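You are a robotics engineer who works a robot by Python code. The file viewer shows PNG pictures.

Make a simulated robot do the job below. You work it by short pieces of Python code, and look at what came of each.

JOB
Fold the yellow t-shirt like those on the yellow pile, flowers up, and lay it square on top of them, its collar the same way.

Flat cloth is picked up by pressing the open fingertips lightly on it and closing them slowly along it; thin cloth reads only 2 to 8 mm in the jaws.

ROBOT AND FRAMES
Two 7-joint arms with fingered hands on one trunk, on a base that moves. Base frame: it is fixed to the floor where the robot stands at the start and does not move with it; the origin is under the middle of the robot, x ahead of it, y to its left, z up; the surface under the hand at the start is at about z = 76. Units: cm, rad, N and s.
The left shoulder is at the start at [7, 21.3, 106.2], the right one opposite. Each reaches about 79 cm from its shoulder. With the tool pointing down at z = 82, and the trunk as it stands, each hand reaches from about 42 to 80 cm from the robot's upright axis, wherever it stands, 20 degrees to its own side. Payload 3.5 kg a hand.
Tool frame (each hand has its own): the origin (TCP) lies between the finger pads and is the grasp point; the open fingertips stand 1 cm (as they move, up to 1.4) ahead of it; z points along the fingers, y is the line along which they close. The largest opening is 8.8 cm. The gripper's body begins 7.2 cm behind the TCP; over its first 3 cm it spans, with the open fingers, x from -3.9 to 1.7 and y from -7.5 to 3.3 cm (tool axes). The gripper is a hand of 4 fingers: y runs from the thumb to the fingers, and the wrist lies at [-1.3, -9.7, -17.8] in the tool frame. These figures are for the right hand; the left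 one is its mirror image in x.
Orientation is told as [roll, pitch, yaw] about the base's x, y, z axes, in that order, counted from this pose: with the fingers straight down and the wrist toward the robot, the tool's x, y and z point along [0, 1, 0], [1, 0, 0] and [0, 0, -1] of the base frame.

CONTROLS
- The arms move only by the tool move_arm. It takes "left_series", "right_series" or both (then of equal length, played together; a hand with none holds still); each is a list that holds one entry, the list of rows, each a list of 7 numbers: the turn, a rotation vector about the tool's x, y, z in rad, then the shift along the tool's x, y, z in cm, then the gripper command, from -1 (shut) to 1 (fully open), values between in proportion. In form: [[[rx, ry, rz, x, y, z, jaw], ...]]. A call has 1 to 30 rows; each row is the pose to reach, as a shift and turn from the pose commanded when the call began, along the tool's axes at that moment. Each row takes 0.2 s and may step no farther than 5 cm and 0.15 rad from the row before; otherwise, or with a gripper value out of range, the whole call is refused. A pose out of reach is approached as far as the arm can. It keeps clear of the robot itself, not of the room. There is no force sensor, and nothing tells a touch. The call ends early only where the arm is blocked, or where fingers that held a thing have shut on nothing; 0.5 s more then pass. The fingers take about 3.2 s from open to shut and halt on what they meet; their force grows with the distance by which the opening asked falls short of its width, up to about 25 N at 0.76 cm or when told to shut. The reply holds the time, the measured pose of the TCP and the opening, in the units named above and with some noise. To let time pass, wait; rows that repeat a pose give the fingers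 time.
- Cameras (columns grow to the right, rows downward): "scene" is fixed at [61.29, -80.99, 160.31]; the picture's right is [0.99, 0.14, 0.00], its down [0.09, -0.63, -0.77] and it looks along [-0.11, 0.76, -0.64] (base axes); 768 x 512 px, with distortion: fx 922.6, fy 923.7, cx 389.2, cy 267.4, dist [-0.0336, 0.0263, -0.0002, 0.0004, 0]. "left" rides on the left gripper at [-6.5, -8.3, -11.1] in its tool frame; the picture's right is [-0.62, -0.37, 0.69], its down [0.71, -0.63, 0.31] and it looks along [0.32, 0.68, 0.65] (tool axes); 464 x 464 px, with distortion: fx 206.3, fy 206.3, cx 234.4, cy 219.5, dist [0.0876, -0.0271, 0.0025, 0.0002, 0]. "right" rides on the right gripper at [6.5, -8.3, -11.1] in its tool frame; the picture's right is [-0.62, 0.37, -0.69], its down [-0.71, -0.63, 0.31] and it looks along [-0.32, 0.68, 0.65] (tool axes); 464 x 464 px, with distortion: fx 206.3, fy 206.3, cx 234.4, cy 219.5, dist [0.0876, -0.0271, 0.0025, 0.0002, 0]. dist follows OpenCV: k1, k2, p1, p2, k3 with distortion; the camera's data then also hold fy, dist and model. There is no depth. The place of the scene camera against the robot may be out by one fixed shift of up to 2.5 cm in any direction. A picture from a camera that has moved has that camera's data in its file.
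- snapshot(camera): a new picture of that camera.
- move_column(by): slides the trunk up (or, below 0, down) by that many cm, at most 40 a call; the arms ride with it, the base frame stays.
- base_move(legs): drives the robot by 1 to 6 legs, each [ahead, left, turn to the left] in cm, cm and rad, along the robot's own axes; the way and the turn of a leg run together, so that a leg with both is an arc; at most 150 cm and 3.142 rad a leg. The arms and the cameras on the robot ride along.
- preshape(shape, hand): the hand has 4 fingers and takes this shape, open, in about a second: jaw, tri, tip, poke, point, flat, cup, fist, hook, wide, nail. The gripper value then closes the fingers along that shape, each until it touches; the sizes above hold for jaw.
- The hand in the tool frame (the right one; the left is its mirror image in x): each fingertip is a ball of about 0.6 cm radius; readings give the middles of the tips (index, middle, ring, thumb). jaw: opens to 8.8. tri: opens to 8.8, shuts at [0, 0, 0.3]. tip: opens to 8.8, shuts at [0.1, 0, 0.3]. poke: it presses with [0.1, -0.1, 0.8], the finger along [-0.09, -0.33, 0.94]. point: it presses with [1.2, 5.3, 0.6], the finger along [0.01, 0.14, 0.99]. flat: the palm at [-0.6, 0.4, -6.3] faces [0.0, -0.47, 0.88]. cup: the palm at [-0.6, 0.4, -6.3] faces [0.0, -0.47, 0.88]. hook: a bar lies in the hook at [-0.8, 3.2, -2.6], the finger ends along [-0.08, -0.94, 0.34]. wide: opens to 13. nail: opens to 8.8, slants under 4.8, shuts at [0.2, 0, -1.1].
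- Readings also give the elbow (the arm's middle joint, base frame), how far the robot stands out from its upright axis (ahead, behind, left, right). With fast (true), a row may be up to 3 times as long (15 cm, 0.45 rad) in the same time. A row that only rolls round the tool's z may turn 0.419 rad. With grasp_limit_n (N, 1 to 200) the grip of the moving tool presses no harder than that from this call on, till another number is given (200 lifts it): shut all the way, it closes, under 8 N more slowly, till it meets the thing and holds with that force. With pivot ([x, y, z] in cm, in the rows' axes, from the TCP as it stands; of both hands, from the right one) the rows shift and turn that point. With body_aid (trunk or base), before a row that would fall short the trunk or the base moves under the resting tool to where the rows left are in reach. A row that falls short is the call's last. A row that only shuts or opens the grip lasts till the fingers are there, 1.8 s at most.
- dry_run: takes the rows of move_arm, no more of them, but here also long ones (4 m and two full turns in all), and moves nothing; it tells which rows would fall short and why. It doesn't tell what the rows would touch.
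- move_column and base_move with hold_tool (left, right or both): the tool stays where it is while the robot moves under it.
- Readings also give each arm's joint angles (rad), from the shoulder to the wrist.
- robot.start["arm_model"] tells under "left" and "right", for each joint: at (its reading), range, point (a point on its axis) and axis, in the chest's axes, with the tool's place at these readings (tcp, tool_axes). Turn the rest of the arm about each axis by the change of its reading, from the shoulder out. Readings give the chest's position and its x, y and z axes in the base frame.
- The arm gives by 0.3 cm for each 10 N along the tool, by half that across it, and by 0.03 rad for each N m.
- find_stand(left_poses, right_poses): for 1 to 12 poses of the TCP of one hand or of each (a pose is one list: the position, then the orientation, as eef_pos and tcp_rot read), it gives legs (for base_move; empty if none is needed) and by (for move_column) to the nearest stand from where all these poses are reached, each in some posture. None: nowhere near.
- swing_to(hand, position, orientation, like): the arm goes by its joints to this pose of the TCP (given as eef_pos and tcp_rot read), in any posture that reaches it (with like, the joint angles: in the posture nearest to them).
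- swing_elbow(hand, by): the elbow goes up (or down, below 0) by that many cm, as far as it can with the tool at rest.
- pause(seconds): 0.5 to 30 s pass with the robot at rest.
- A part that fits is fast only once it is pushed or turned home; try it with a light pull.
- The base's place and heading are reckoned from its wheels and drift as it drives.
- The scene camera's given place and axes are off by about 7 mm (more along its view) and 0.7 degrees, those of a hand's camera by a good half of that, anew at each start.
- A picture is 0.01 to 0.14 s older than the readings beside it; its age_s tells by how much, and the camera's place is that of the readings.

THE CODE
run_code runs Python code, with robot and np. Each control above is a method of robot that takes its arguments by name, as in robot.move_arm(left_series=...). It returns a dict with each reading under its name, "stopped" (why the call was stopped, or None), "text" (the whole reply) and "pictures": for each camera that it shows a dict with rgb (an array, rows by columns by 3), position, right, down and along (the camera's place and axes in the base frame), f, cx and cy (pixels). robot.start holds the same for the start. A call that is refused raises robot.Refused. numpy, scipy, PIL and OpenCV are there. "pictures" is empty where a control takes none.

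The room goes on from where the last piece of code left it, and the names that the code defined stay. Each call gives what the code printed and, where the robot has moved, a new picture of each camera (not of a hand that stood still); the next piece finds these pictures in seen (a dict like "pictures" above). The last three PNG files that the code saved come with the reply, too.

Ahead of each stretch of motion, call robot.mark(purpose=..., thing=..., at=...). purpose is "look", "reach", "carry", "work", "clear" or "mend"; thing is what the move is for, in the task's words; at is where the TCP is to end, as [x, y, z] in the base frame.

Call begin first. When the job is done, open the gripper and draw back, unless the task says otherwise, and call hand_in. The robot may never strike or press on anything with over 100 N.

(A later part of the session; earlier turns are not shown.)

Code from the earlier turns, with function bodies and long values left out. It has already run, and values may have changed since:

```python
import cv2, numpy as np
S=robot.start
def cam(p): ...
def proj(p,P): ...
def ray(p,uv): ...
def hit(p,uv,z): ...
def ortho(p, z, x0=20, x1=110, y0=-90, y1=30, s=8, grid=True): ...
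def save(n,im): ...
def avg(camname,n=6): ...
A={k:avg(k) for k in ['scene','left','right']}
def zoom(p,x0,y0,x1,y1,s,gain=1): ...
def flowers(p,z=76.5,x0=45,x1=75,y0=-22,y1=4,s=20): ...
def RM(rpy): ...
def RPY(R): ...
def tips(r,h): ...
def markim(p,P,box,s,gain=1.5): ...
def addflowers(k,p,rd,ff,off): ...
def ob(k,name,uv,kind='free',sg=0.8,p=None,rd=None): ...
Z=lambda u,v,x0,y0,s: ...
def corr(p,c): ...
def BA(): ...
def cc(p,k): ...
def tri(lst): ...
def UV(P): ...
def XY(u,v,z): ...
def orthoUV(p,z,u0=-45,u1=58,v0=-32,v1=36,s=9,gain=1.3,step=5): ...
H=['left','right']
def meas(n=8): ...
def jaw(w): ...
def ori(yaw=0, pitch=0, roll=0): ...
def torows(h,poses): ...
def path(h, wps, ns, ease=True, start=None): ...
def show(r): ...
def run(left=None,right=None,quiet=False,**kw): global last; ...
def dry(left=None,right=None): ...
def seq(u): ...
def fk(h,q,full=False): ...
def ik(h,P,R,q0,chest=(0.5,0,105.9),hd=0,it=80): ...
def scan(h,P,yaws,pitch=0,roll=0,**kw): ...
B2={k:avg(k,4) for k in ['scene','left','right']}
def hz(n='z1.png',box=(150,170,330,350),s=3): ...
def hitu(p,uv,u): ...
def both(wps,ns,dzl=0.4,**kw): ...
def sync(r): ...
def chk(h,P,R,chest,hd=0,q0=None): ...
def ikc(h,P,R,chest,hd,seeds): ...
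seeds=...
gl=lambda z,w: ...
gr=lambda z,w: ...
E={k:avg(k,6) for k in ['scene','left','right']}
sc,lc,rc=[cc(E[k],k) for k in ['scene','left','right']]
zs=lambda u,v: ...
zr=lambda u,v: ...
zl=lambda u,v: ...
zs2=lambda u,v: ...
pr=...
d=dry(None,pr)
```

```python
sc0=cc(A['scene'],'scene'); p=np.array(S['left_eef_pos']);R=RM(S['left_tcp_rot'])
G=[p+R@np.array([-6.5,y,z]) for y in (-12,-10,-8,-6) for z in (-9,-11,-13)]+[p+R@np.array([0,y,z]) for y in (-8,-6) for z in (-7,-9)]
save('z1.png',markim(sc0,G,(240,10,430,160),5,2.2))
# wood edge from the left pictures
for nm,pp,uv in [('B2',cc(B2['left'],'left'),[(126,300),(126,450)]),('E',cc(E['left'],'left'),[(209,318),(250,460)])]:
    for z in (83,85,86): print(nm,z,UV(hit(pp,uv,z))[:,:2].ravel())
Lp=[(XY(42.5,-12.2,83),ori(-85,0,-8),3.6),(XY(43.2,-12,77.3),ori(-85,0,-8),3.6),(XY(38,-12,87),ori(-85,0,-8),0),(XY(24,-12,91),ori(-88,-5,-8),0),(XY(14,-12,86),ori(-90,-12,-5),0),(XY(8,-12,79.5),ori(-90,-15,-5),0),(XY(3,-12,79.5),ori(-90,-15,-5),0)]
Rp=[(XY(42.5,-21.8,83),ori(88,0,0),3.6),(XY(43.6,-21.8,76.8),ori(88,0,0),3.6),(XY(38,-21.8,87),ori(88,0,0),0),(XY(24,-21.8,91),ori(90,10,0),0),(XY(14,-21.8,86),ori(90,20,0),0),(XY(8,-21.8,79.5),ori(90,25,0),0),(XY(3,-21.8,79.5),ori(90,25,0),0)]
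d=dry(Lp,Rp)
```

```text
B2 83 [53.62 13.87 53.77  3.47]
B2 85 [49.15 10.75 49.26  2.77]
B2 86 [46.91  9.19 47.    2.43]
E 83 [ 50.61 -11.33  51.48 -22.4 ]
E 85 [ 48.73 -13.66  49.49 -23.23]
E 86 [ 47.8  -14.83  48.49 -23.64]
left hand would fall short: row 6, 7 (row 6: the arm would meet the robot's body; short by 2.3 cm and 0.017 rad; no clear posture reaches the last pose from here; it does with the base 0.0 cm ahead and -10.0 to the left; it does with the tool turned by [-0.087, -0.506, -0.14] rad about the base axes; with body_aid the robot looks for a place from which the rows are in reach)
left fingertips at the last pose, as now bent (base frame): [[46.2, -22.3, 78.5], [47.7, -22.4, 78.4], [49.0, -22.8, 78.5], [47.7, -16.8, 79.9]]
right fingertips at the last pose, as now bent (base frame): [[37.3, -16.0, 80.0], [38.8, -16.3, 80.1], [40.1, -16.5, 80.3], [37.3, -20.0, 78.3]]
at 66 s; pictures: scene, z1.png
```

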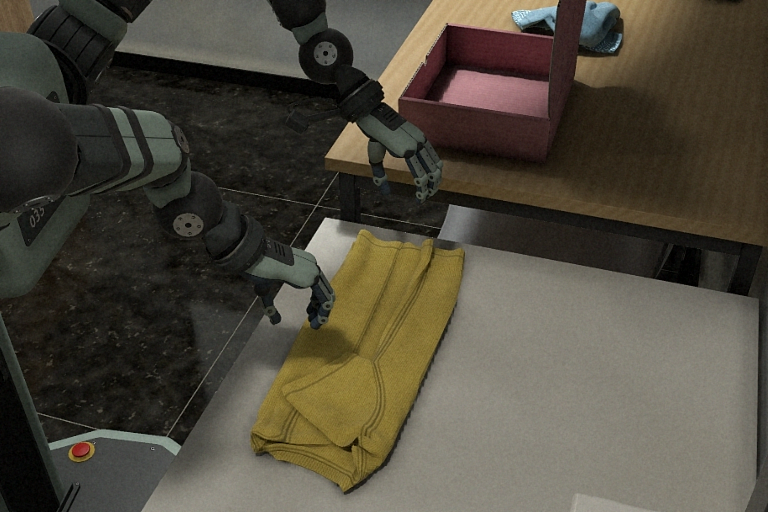

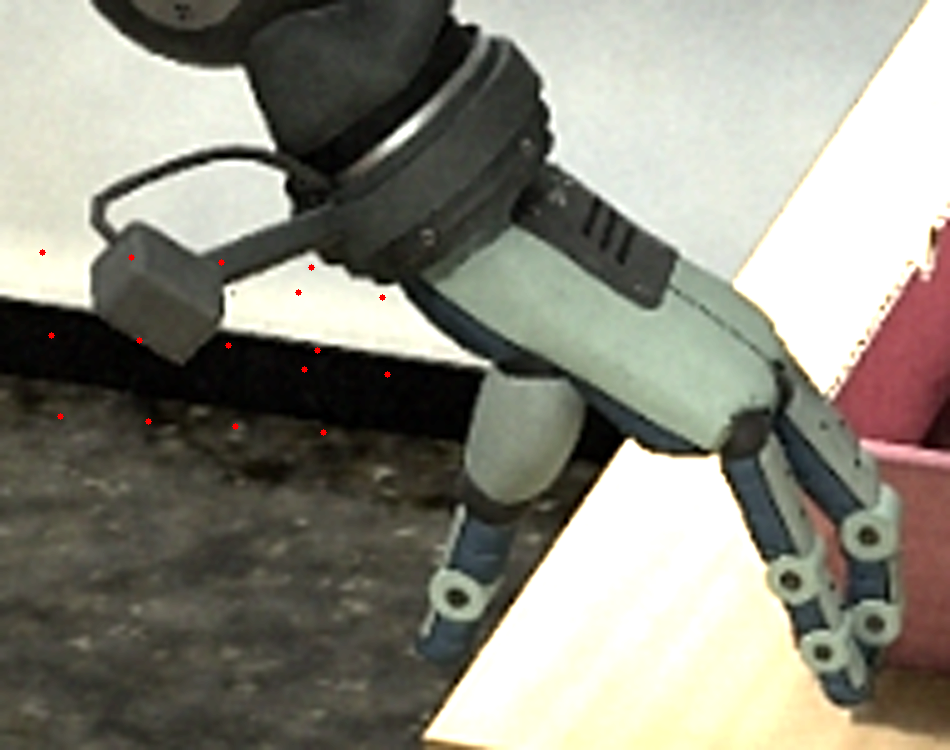

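```python
robot.mark(purpose="reach",thing="yellow t-shirt",at=list(map(float,XY(43.5,-21.8,76.8))))
pl=path('left',[(XY(41,-12,86.5),ori(-78,0,-6),3.8),(XY(42.3,-11.8,82),ori(-86,-2,-8),3.6)],[11,6])
pr=path('right',[(XY(33,-23,85),ori(72,0,0),3.4),(XY(42.6,-22,81.5),ori(88,0,0),3.6)],[10,7])
d=dry(pl,pr)
if 'short' not in d['text']:
    r=run(pl,pr); F={k:avg(k,3) for k in ['scene','left','right']}
    save('z1.png',np.hstack([orthoUV(cc(F['left'],'left'),77,28,54,-30,-3,18),orthoUV(cc(F['right'],'right'),77,28,54,-30,-3,18)])); save('z2.png',zoom(F['scene'],260,80,540,330,3.6,1.6))
```

```text
every row is in reach
left fingertips at the last pose, as now bent (base frame): [[52.8, 16.3, 81.7], [54.3, 16.2, 81.5], [55.6, 16.0, 81.6], [53.9, 22.0, 81.8]]
right fingertips at the last pose, as now bent (base frame): [[43.5, 23.1, 81.1], [45.0, 22.8, 81.2], [46.3, 22.7, 81.4], [43.3, 18.8, 81.2]]
left uvz [ 42.44 -11.76  82.04] err [0.06 0.14 0.04] rot err [-3. -0. -3.] w 3.55 tips [[-0.48, 2.38, 0.39], [0.88, 2.39, 0.27], [2.29, 2.45, 0.04], [0.0, -2.47, 0.16]]
   q [1.904, 0.358, 0.456, 0.932, -0.096, -1.265, -1.634] elbow [30.51, 30.43, 111.09]
right uvz [ 42.67 -21.98  81.56] err [0.03 0.06 0.06] rot err [-2.  2. -1.] w 3.48 tips [[0.5, 2.4, 0.39], [-1.04, 2.4, 0.29], [-2.31, 2.49, 0.02], [0.01, -2.39, 0.37]]
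   q [1.909, -0.237, 1.012, 1.216, 0.38, -0.34, -1.154] elbow [30.11, -12.01, 112.2]
t 70.6 stopped None chest [-3.51, 0.11, 104.34] base [-3.8, -0.19, -0.001]
at 71 s; pictures: scene, right, left, z1.png, z2.png
```

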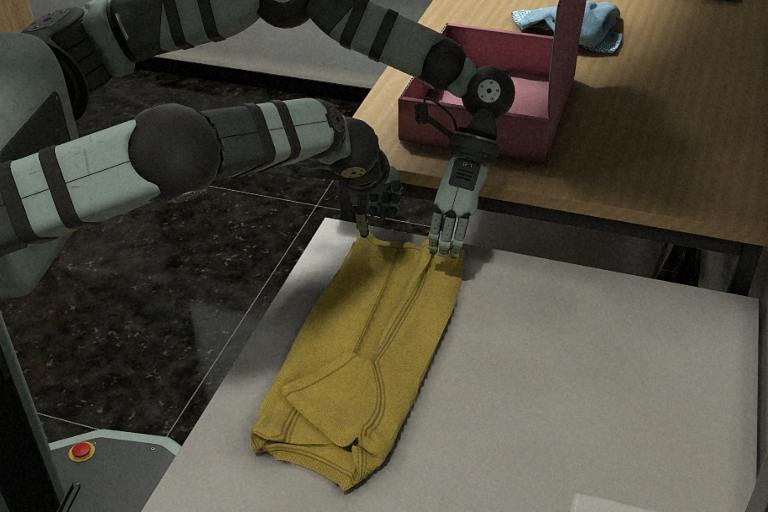

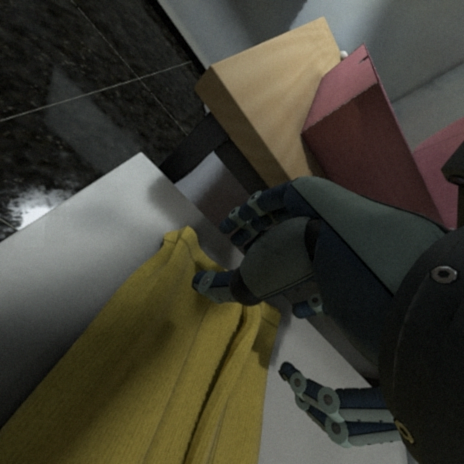

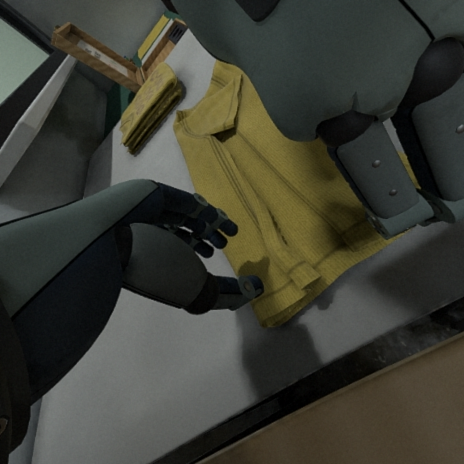

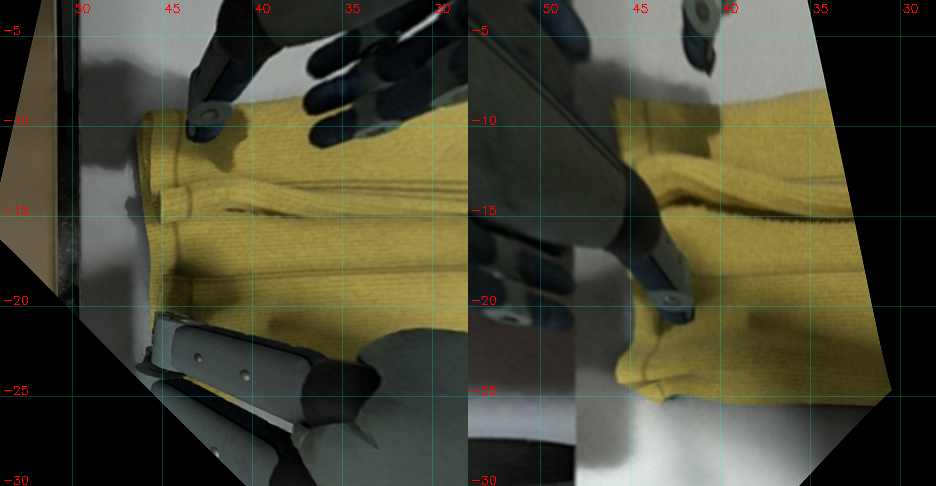

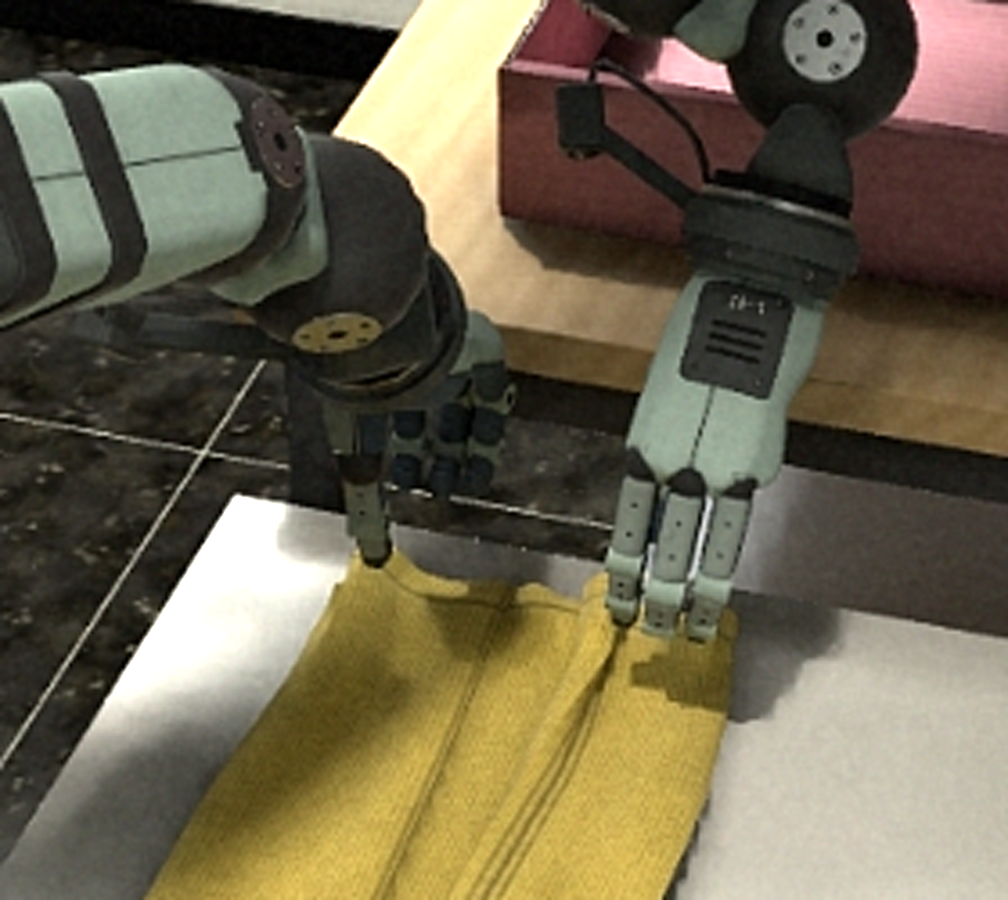

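```python
gl=lambda du,z,w:(XY(43.1+du,-11.7,z),ori(-88,2,-6),w); gr=lambda du,z,w:(XY(43.4+du,-22,z),ori(89,-2,0),w)
r=run(path('left',[gl(0,77.2,3.6)],[5]),path('right',[gr(0,76.7,3.6)],[5])); hz()
```

```text
left uvz [ 43.15 -11.56  77.6 ] err [0.14 0.02 0.4 ] rot err [ 1. -4.  3.] w 3.55 tips [[-0.48, 2.38, 0.39], [0.88, 2.39, 0.27], [2.29, 2.45, 0.04], [-0.07, -2.39, 0.3]]
   q [1.751, 0.382, 0.503, 0.819, -0.169, -1.271, -1.696] elbow [31.01, 31.0, 106.9]
right uvz [ 43.5  -22.02  76.93] err [-0.01  0.1   0.23] rot err [5. 2. 0.] w 3.53 tips [[0.5, 2.4, 0.39], [-1.04, 2.4, 0.29], [-2.31, 2.49, 0.02], [-0.03, -2.38, 0.3]]
   q [1.801, -0.325, 0.934, 1.082, 0.349, -0.365, -1.19] elbow [30.0, -9.7, 108.89]
t 72.1 stopped None chest [-3.66, 0.07, 104.36] base [-3.8, -0.19, -0.001]
at 72 s; pictures: scene, right, left, z1.png
```

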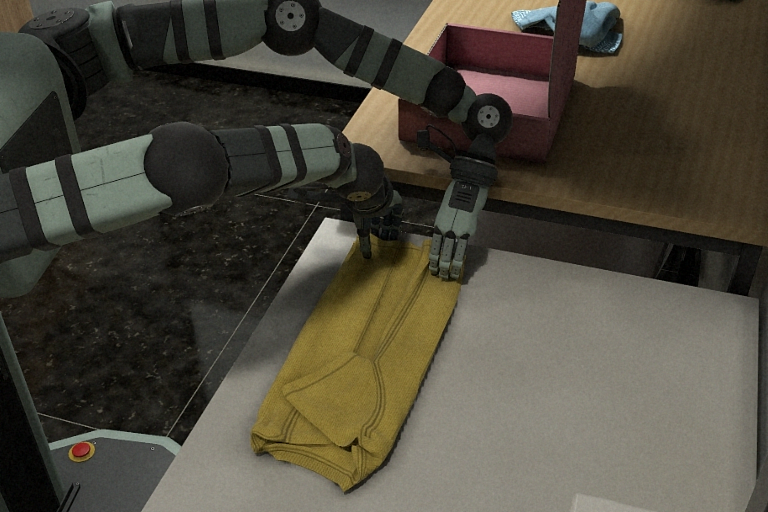

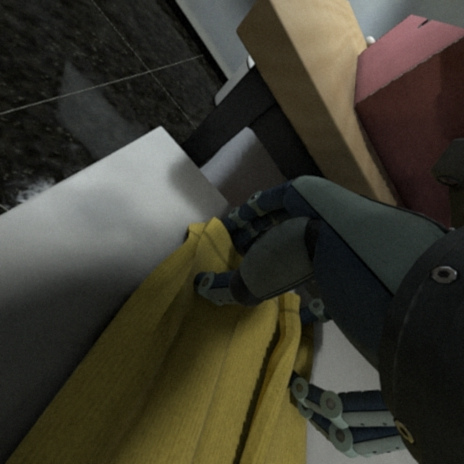

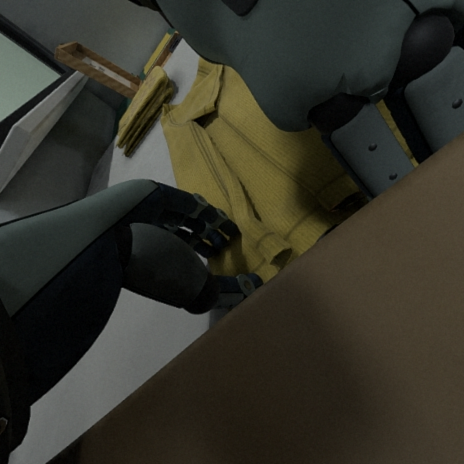

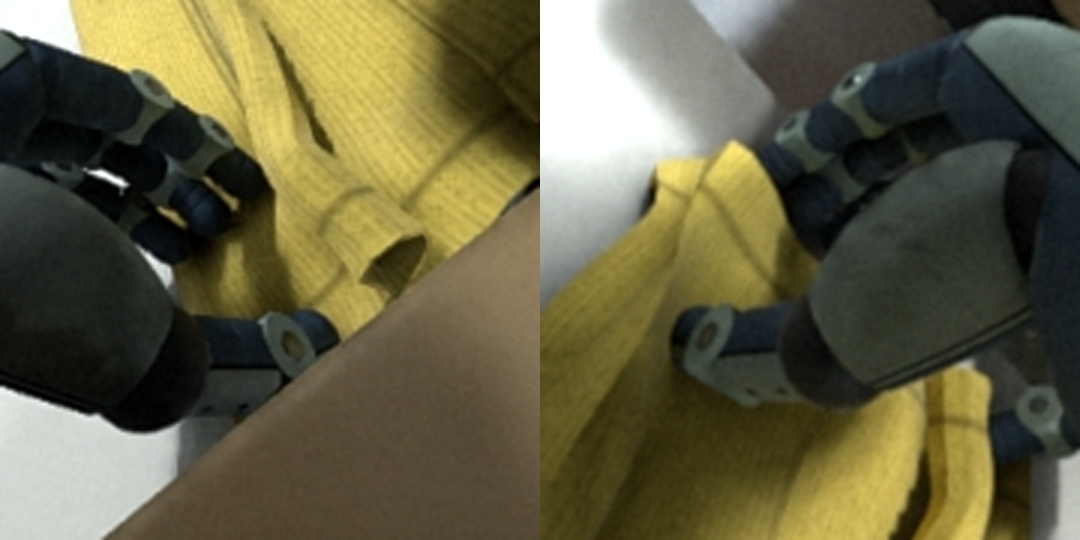

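```python
robot.mark(purpose="work",thing="yellow t-shirt",at=list(map(float,XY(9,-22,79.8))))
ws=[3.1,2.6,2.1,1.5,0,0]; du=[-.15,-.3,-.45,-.6,-.9,-.9]
r=run([gl(a,77.25,w) for a,w in zip(du,ws)],[gr(a,76.6,w) for a,w in zip(du,ws)]); hz()
```

```text
left uvz [ 42.3  -11.64  77.45] err [0.08 0.09 0.2 ] rot err [-3. -1.  0.] w 0.96 tips [[-0.26, 1.11, 0.29], [0.9, 0.92, 0.2], [2.33, 0.6, 0.01], [-0.11, 0.02, -0.14]]
   q [1.758, 0.377, 0.503, 0.848, -0.169, -1.246, -1.688] elbow [31.0, 30.79, 107.1]
right uvz [ 42.69 -22.01  76.84] err [0.02 0.19 0.24] rot err [3. 4. 2.] w 0.98 tips [[0.24, 0.97, 0.27], [-0.9, 0.9, 0.19], [-2.36, 0.61, 0.12], [-0.01, -0.43, -0.03]]
   q [1.812, -0.297, 0.932, 1.127, 0.342, -0.347, -1.19] elbow [30.21, -10.39, 109.3]
t 73.8 stopped None chest [-3.65, 0.11, 104.34] base [-3.8, -0.19, -0.001]
at 74 s; pictures: scene, right, left, z1.png
```

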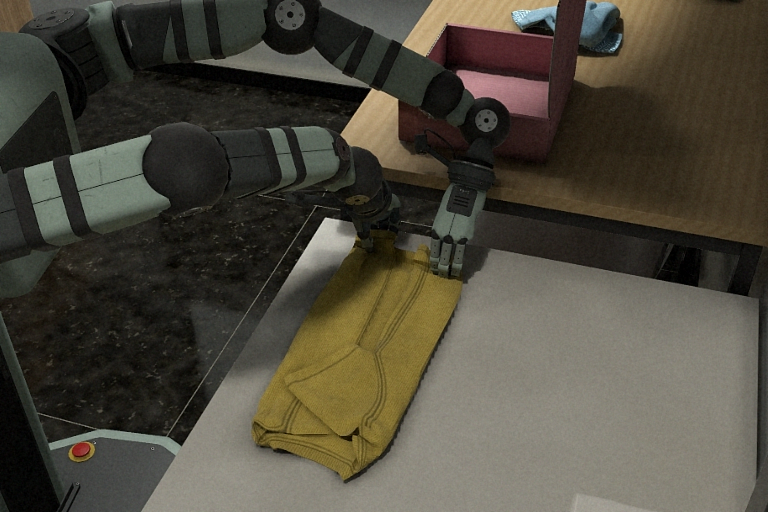

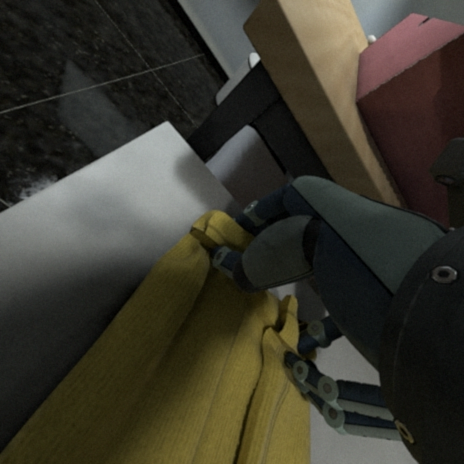

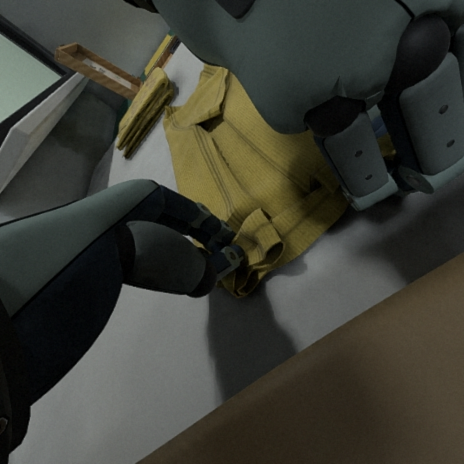

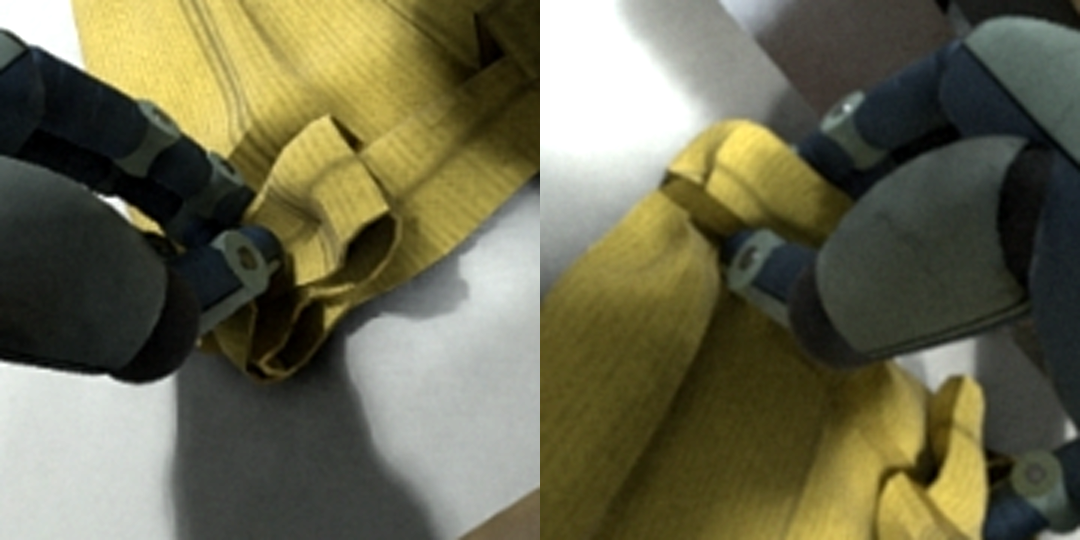

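```python
def hp(u,z,pl_,pr_,w=0,dz=.5): return (XY(u-.3,-11.6,z+dz),ori(-88,pl_,-6),w),(XY(u,-22.1,z),ori(89,pr_,0),w)
W=[hp(42,80.3,0,-2),hp(38.5,86.5,-3,4),hp(32,90.3,-6,10)]
pl=path('left',[w[0] for w in W],[4,4,5]);pr=path('right',[w[1] for w in W],[4,4,5])
d=dry(pl,pr)
if 'short' not in d['text']:
    r=run(pl,pr); s_=avg('scene',3); save('z1.png',zoom(s_,220,170,540,512,3,1.6)); hz('z2.png',(140,60,464,464),1.7)
```

```text
every row is in reach
left fingertips at the last pose, as now bent (base frame): [[51.4, 7.6, 90.3], [52.9, 7.7, 90.4], [54.3, 7.8, 90.5], [51.9, 8.6, 90.9]]
right fingertips at the last pose, as now bent (base frame): [[41.4, 11.6, 90.1], [42.8, 11.3, 90.3], [44.1, 10.6, 90.3], [41.5, 10.1, 90.2]]
left uvz [ 31.81 -11.55  90.83] err [0.06 0.1  0.03] rot err [-6.  3.  3.] w 0.26 tips [[-0.69, 1.06, 0.4], [1.03, 0.53, 0.19], [2.31, 0.18, 0.01], [-0.34, 0.11, -0.05]]
   q [2.14, 0.192, 0.518, 1.105, -0.054, -1.194, -1.438] elbow [29.09, 25.48, 117.89]
right uvz [ 31.98 -22.03  90.37] err [ 0.06 -0.03  0.07] rot err [-1.  3.  2.] w 0.19 tips [[0.45, 0.87, 0.37], [-0.97, 0.79, 0.34], [-2.47, 0.1, 0.09], [0.21, -0.38, 0.11]]
   q [2.087, 0.272, 1.093, 1.752, 0.307, -0.251, -1.215] elbow [29.0, -26.81, 117.6]
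t 77.9 stopped None chest [-3.5, 0.01, 104.31] base [-3.8, -0.19, -0.001]
at 78 s; pictures: scene, right, left, z1.png, z2.png
```

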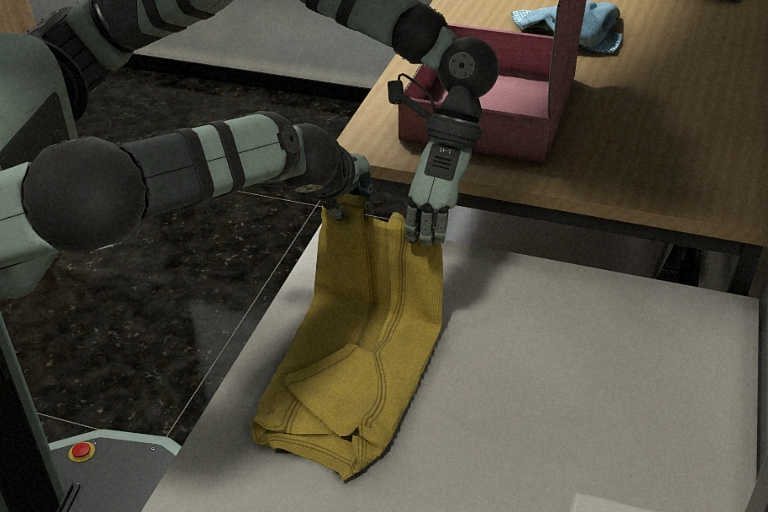

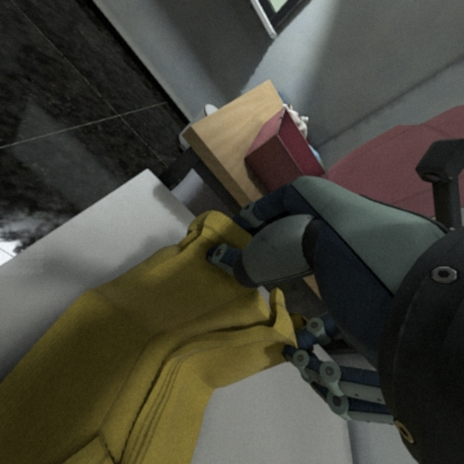

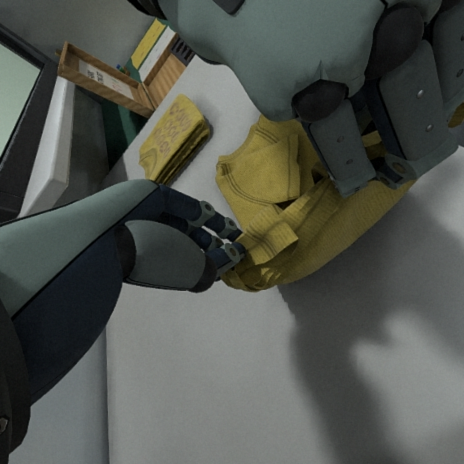

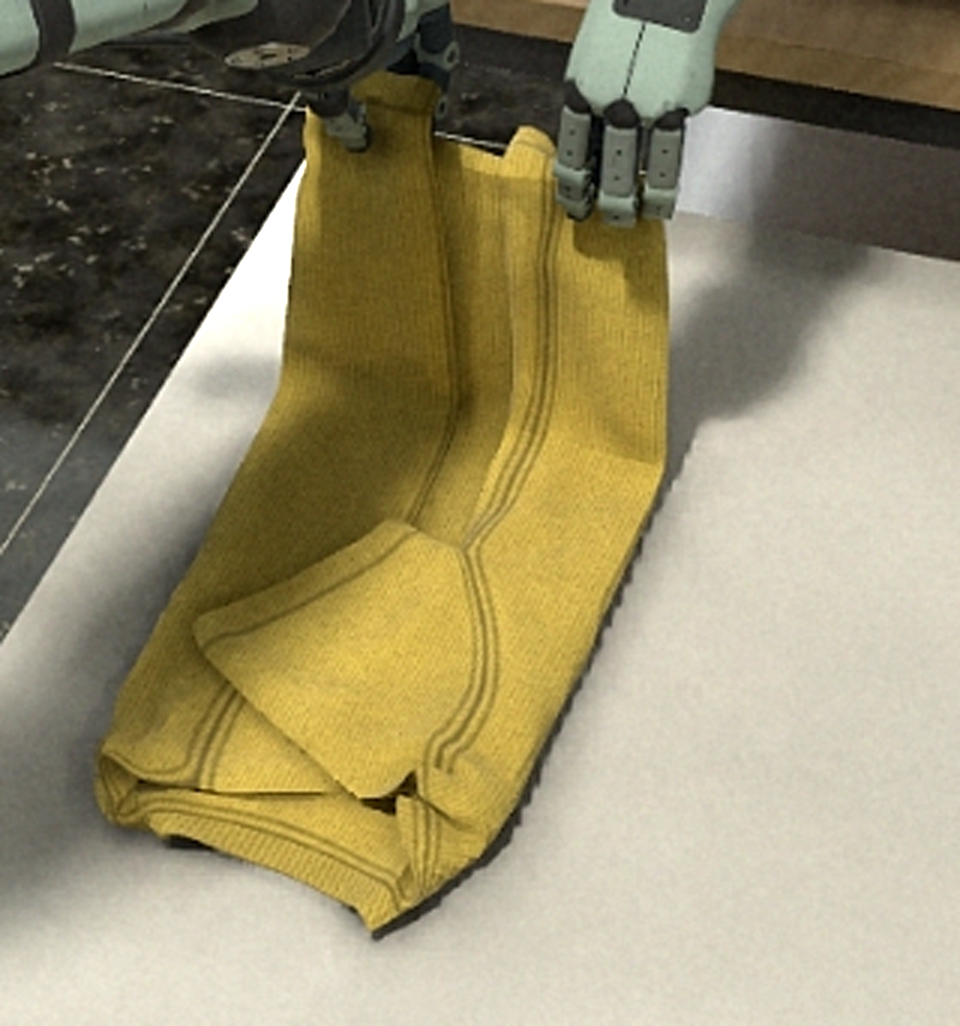

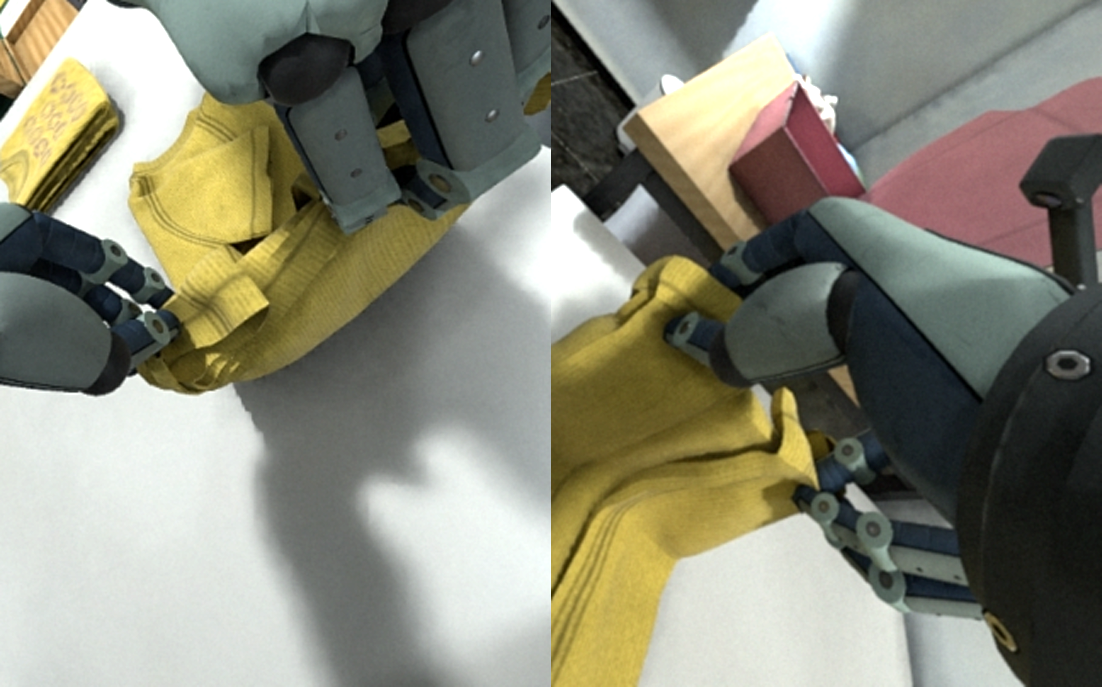

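```python
sets={'end':[('left',8,-11.6,80,-88,-15,-6),('left',3,-11.6,80,-88,-15,-6),('right',8,-22,79.5,89,25,0),('right',3,-22,79.5,89,25,0)],
's4':[('left',23.5,-22.5,77.3,70,0,-8),('right',23.5,-11,77,108,0,8)],
'pile':[('left',-8,-13,81,-20,25,-8),('right',-20,-13,81,18,25,8),('left',-8,5,101,-20,30,-8),('right',-20,5,101,18,30,8)]}
for bx,by,hd in [(-5.8,-13,0),(-4.8,-13,0),(-4,-13,0),(-4,-15,0),(-5,-16,0),(-3,-14,0)]:
    ch=(bx+.7,by,104)
    print((bx,by,hd),{k:[float(round(ikc(h,XY(u,v,z),ori(y,p,ro),ch,hd,seeds[h])[0],1)) for h,u,v,z,y,p,ro in L_] for k,L_ in sets.items()})
```

```text
(-5.8, -13, 0) {'end': [0.0, 0.0, 0.0, 0.0], 's4': [0.0, 1.6], 'pile': [0.0, 0.0, 0.0, 0.0]}
(-4.8, -13, 0) {'end': [0.0, 0.0, 0.0, 0.0], 's4': [0.0, 1.0], 'pile': [0.0, 0.0, 0.0, 0.0]}
(-4, -13, 0) {'end': [0.0, 0.0, 0.0, 0.0], 's4': [0.0, 0.4], 'pile': [0.0, 0.0, 0.0, 0.0]}
(-4, -15, 0) {'end': [0.0, 0.0, 0.0, 0.0], 's4': [0.0, 1.3], 'pile': [0.0, 0.0, 0.0, 0.0]}
(-5, -16, 0) {'end': [0.0, 0.0, 0.0, 0.0], 's4': [0.0, 2.3], 'pile': [0.0, 0.0, 0.0, 0.0]}
(-3, -14, 0) {'end': [0.0, 0.0, 0.0, 0.0], 's4': [0.0, 0.2], 'pile': [0.0, 0.0, 0.0, 0.0]}
at 78 s; pictures: none, as the robot has not moved
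```

```python
r=robot.base_move(legs=[[-0.5,-12,0]]); last=r; sync(r); show(r)
W=[hp(15,87,-11,19),hp(11.5,82.5,-15,26)]
pl=path('left',[w[0] for w in W],[5,5]);pr=path('right',[w[1] for w in W],[5,5])
d=dry(pl,pr)
if 'short' not in d['text'] and not r['stopped']:
    r=run(pl,pr); s_=avg('scene',3); save('z1.png',zoom(s_,200,230,520,512,3.2,1.6)); save('z2.png',orthoUV(cc(s_,'scene'),77,-5,40,-32,0,20))
```

```text
left uvz [ 19.98 -10.06  90.85] err [0. 0. 0.] rot err [0. 0. 0.] w 0.26 tips [[-0.69, 1.06, 0.4], [1.03, 0.53, 0.19], [2.31, 0.18, 0.01], [-0.34, 0.11, -0.05]]
   q [2.138, 0.187, 0.517, 1.098, -0.052, -1.199, -1.438] elbow [28.7, 13.5, 117.91]
right uvz [ 20.14 -20.61  90.37] err [0. 0. 0.] rot err [0. 0. 0.] w 0.19 tips [[0.45, 0.87, 0.37], [-0.97, 0.79, 0.34], [-2.47, 0.1, 0.09], [0.21, -0.38, 0.11]]
   q [2.087, 0.272, 1.093, 1.752, 0.307, -0.251, -1.215] elbow [28.6, -38.6, 117.62]
t 79.6 stopped None chest [-3.99, -11.88, 104.31] base [-4.49, -11.9, -0.0]
every row is in reach
left fingertips at the last pose, as now bent (base frame): [[47.9, -12.6, 82.4], [49.7, -12.2, 82.5], [51.0, -12.1, 82.7], [48.4, -11.8, 83.1]]
right fingertips at the last pose, as now bent (base frame): [[38.1, -8.6, 82.5], [39.5, -9.0, 82.6], [40.8, -9.9, 82.4], [38.2, -9.9, 82.2]]
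left uvz [ 11.23 -11.57  82.97] err [ 0.03  0.02 -0.03] rot err [-0. -4.  1.] w 0.26 tips [[-0.69, 1.06, 0.4], [1.03, 0.53, 0.19], [2.31, 0.18, 0.01], [-0.34, 0.11, -0.05]]
   q [2.079, -0.066, 0.501, 1.182, 0.014, -0.949, -1.344] elbow [29.49, 6.11, 116.39]
right uvz [ 11.59 -22.05  82.51] err [0.06 0.08 0.01] rot err [-5.  3.  0.] w 0.17 tips [[0.46, 1.01, 0.51], [-0.79, 0.79, 0.45], [-2.47, 0.1, 0.09], [0.21, -0.38, 0.11]]
   q [1.841, 0.672, 0.908, 2.03, -0.051, -0.089, -1.641] elbow [26.69, -49.69, 109.1]
t 82.7 stopped None chest [-4.0, -11.91, 104.31] base [-4.49, -11.92, -0.0]
at 83 s; pictures: scene, right, left, z1.png, z2.png
```

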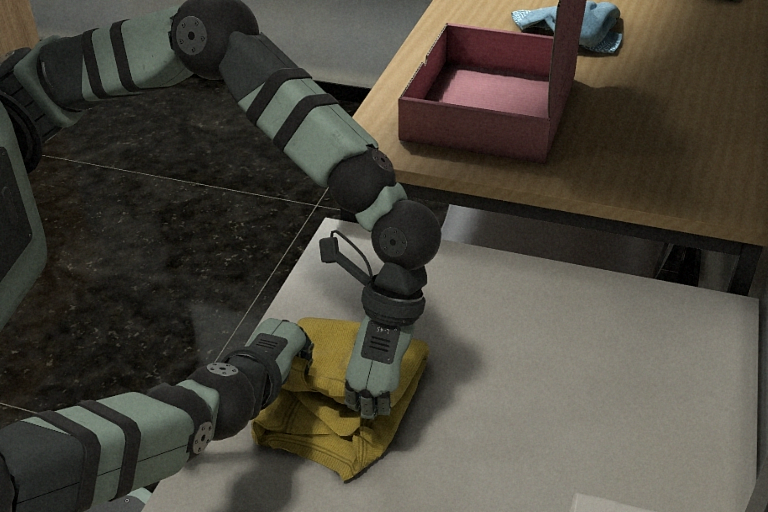

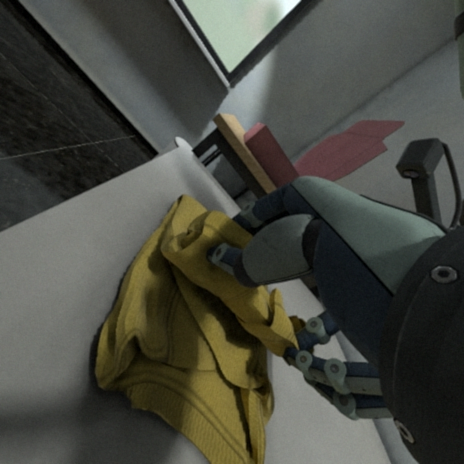

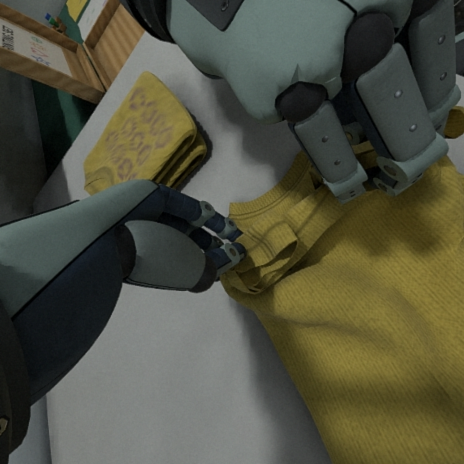

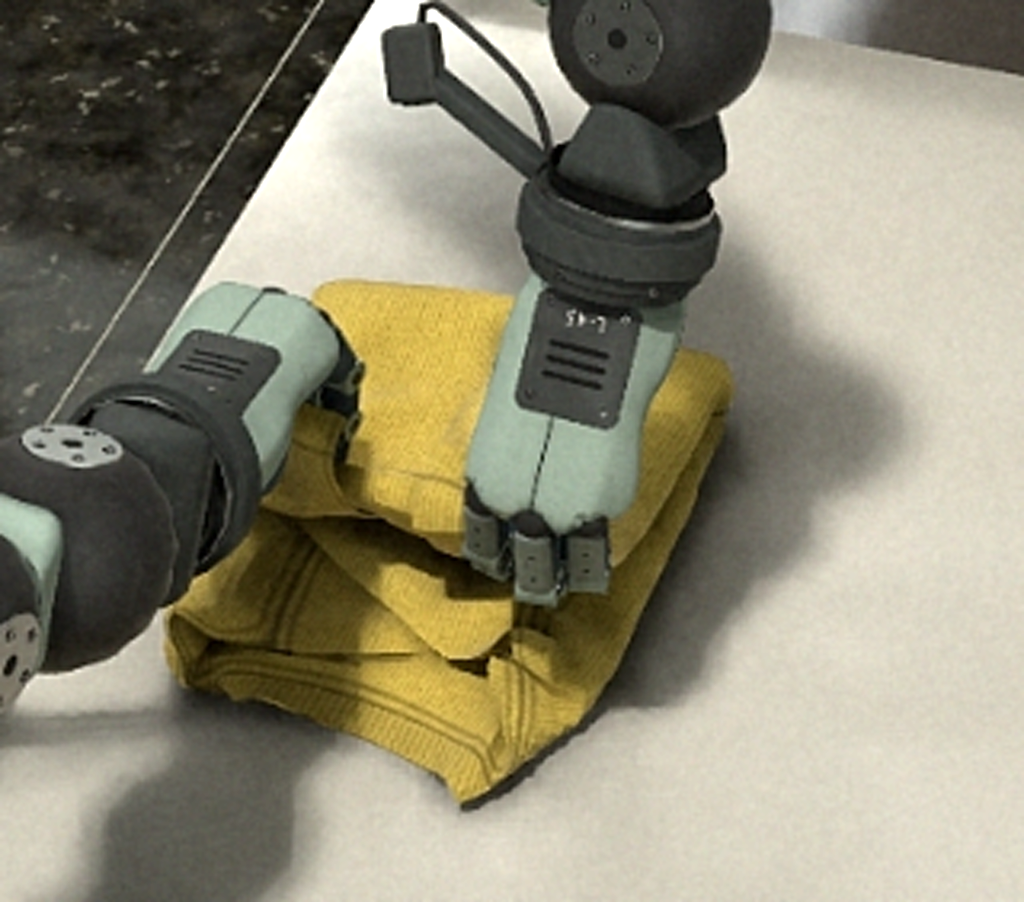

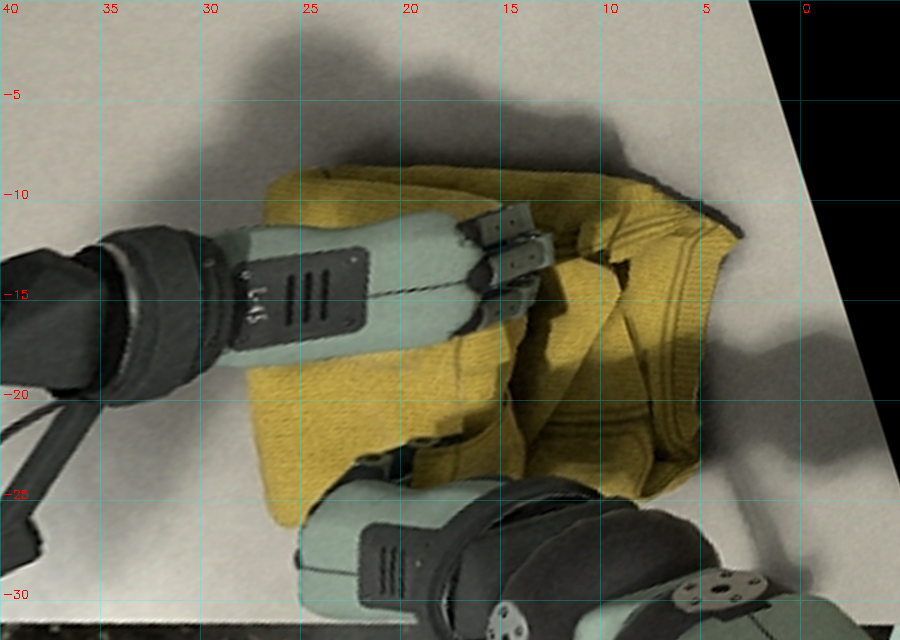

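```python
W=[hp(9.3,79.3,-18,30,dz=.7)]
pl=path('left',[w[0] for w in W],[5]);pr=path('right',[w[1] for w in W],[5])
d=dry(pl,pr)
if 'short' not in d['text']:
    r=run(pl,pr); G1={k:avg(k,3) for k in ['scene','left','right']}; s_=G1['scene']
    save('z1.png',zoom(s_,200,230,520,512,3.2,1.6)); save('z2.png',orthoUV(cc(s_,'scene'),78,-5,40,-32,0,20)); hz('z3.png',(80,130,400,464),1.7)
```

```text
every row is in reach
left fingertips at the last pose, as now bent (base frame): [[47.5, -14.7, 79.3], [49.3, -14.4, 79.5], [50.6, -14.3, 79.7], [48.1, -14.0, 80.1]]
right fingertips at the last pose, as now bent (base frame): [[37.8, -10.6, 79.4], [39.0, -11.1, 79.3], [40.5, -12.1, 79.3], [37.9, -12.1, 79.0]]
left uvz [  8.96 -11.62  79.97] err [-0.02 -0.03 -0.03] rot err [-3.  2.  1.] w 0.26 tips [[-0.69, 1.06, 0.4], [1.03, 0.53, 0.19], [2.31, 0.18, 0.01], [-0.34, 0.11, -0.05]]
   q [2.007, -0.161, 0.485, 1.112, 0.04, -0.927, -1.319] elbow [29.9, 3.42, 114.3]
right uvz [  9.42 -22.12  79.33] err [-0.    0.12  0.03] rot err [-1.  4. -1.] w 0.17 tips [[0.46, 1.01, 0.51], [-0.79, 0.79, 0.45], [-2.25, 0.18, 0.09], [0.21, -0.38, 0.11]]
   q [1.705, 0.756, 0.883, 2.005, -0.15, -0.143, -1.796] elbow [25.71, -51.69, 105.6]
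t 84.3 stopped None chest [-4.0, -11.93, 104.39] base [-4.49, -11.92, -0.0]
at 84 s; pictures: scene, right, left, z1.png, z2.png, z3.png
```

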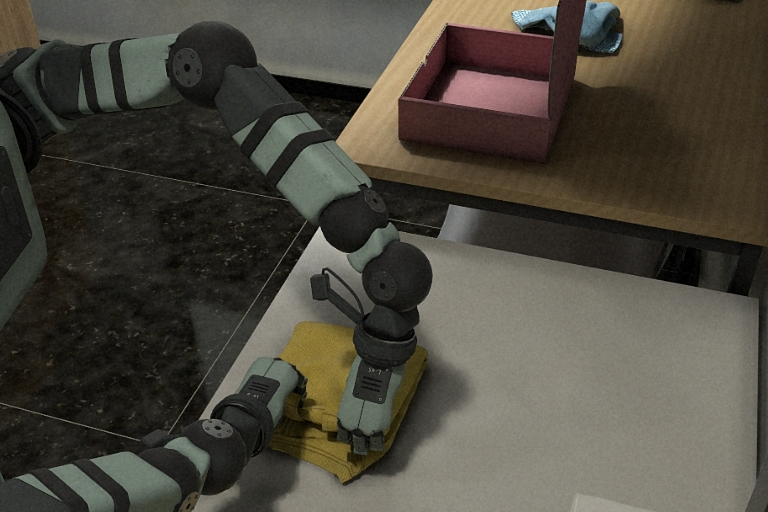

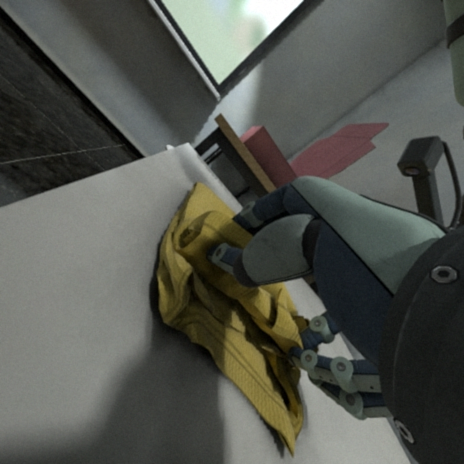

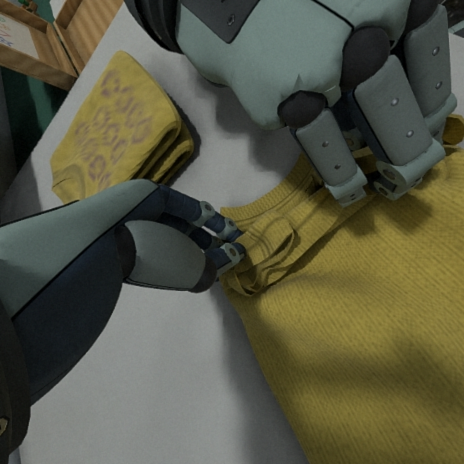

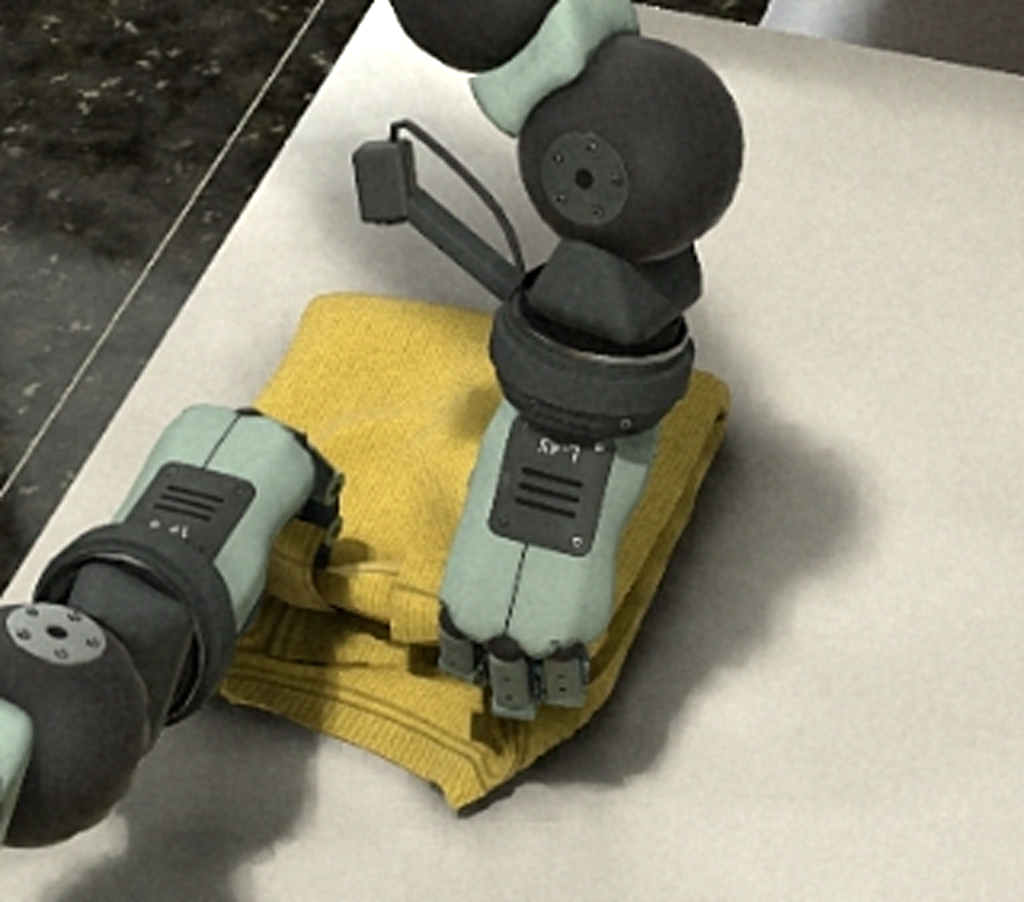

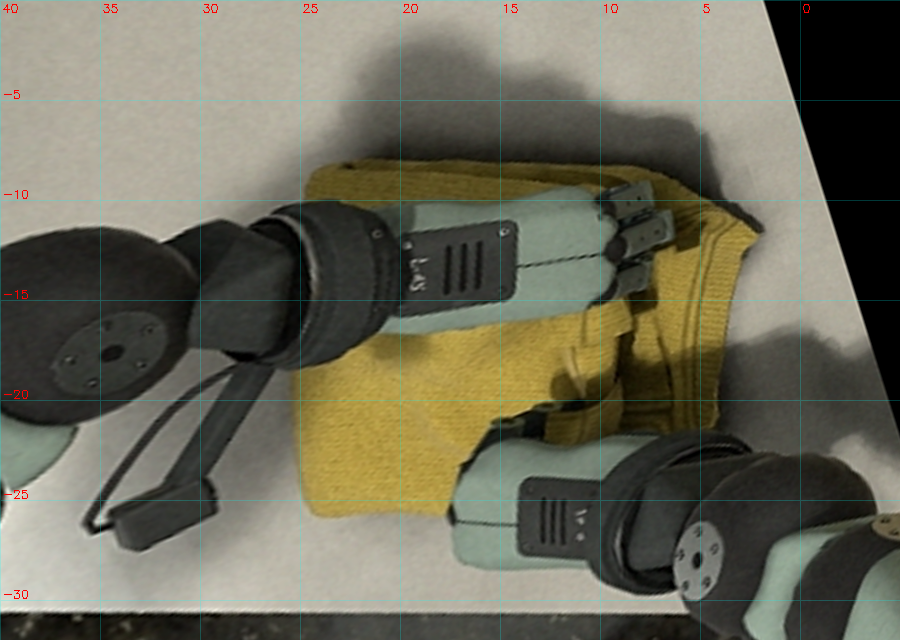

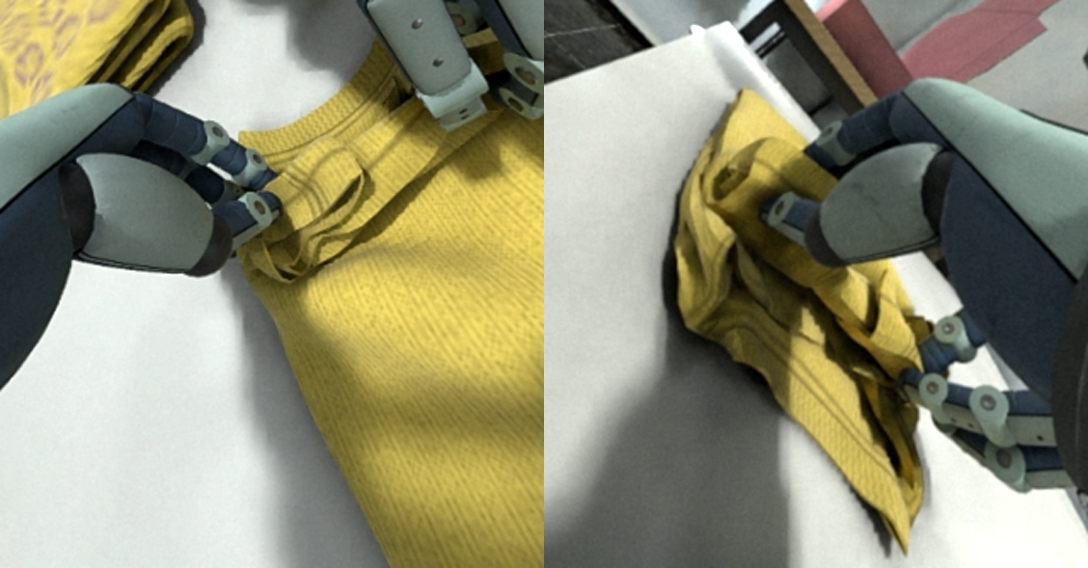

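```python
robot.mark(purpose="clear",thing="yellow t-shirt",at=list(map(float,XY(5,-22,86))))
W=[hp(9.6,79.4,-8,14,2.6),hp(9.2,79.3,2,0,3.0),hp(3.4,79.2,6,-7,3.0),hp(5,86.5,0,0,4.5)]
pl=path('left',[w[0] for w in W],[4,3,6,5]);pr=path('right',[w[1] for w in W],[4,3,6,5])
d=dry(pl,pr)
if 'short' not in d['text']:
    r=run(pl,pr); G2={k:avg(k,3) for k in ['scene','left','right']}; s_=G2['scene']
    save('z1.png',zoom(s_,200,230,520,512,3.2,1.6)); save('z2.png',np.hstack([orthoUV(cc(G2[k],k),78.3,-2,30,-32,-2,16) for k in H]))
```

```text
every row is in reach
left fingertips at the last pose, as now bent (base frame): [[46.8, -19.1, 86.7], [48.6, -18.7, 86.7], [50.0, -18.6, 86.7], [47.4, -18.2, 87.1]]
right fingertips at the last pose, as now bent (base frame): [[37.1, -15.0, 86.0], [38.3, -15.4, 86.1], [39.7, -16.4, 86.4], [37.1, -16.4, 86.4]]
left uvz [  4.69 -11.59  86.98] err [ 0.01 -0.01 -0.02] rot err [3. 5. 4.] w 4.37 tips [[-0.54, 2.75, 0.29], [0.89, 2.82, 0.3], [2.25, 2.94, 0.05], [0.01, -2.91, 0.26]]
   q [2.044, 0.003, 0.674, 1.161, -0.101, -0.935, -1.243] elbow [29.91, 7.72, 115.68]
right uvz [  5.19 -22.07  86.58] err [0.06 0.18 0.08] rot err [-0.  0. -1.] w 4.37 tips [[0.5, 2.83, 0.3], [-1.08, 2.82, 0.3], [-2.33, 2.96, 0.08], [-0.02, -2.9, 0.33]]
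   q [2.232, 0.593, 0.897, 2.073, 0.408, -0.278, -1.37] elbow [23.99, -47.79, 118.68]
t 88.5 stopped None chest [-4.0, -11.95, 104.26] base [-4.49, -11.92, -0.0]
at 88 s; pictures: scene, right, left, z1.png, z2.png
```

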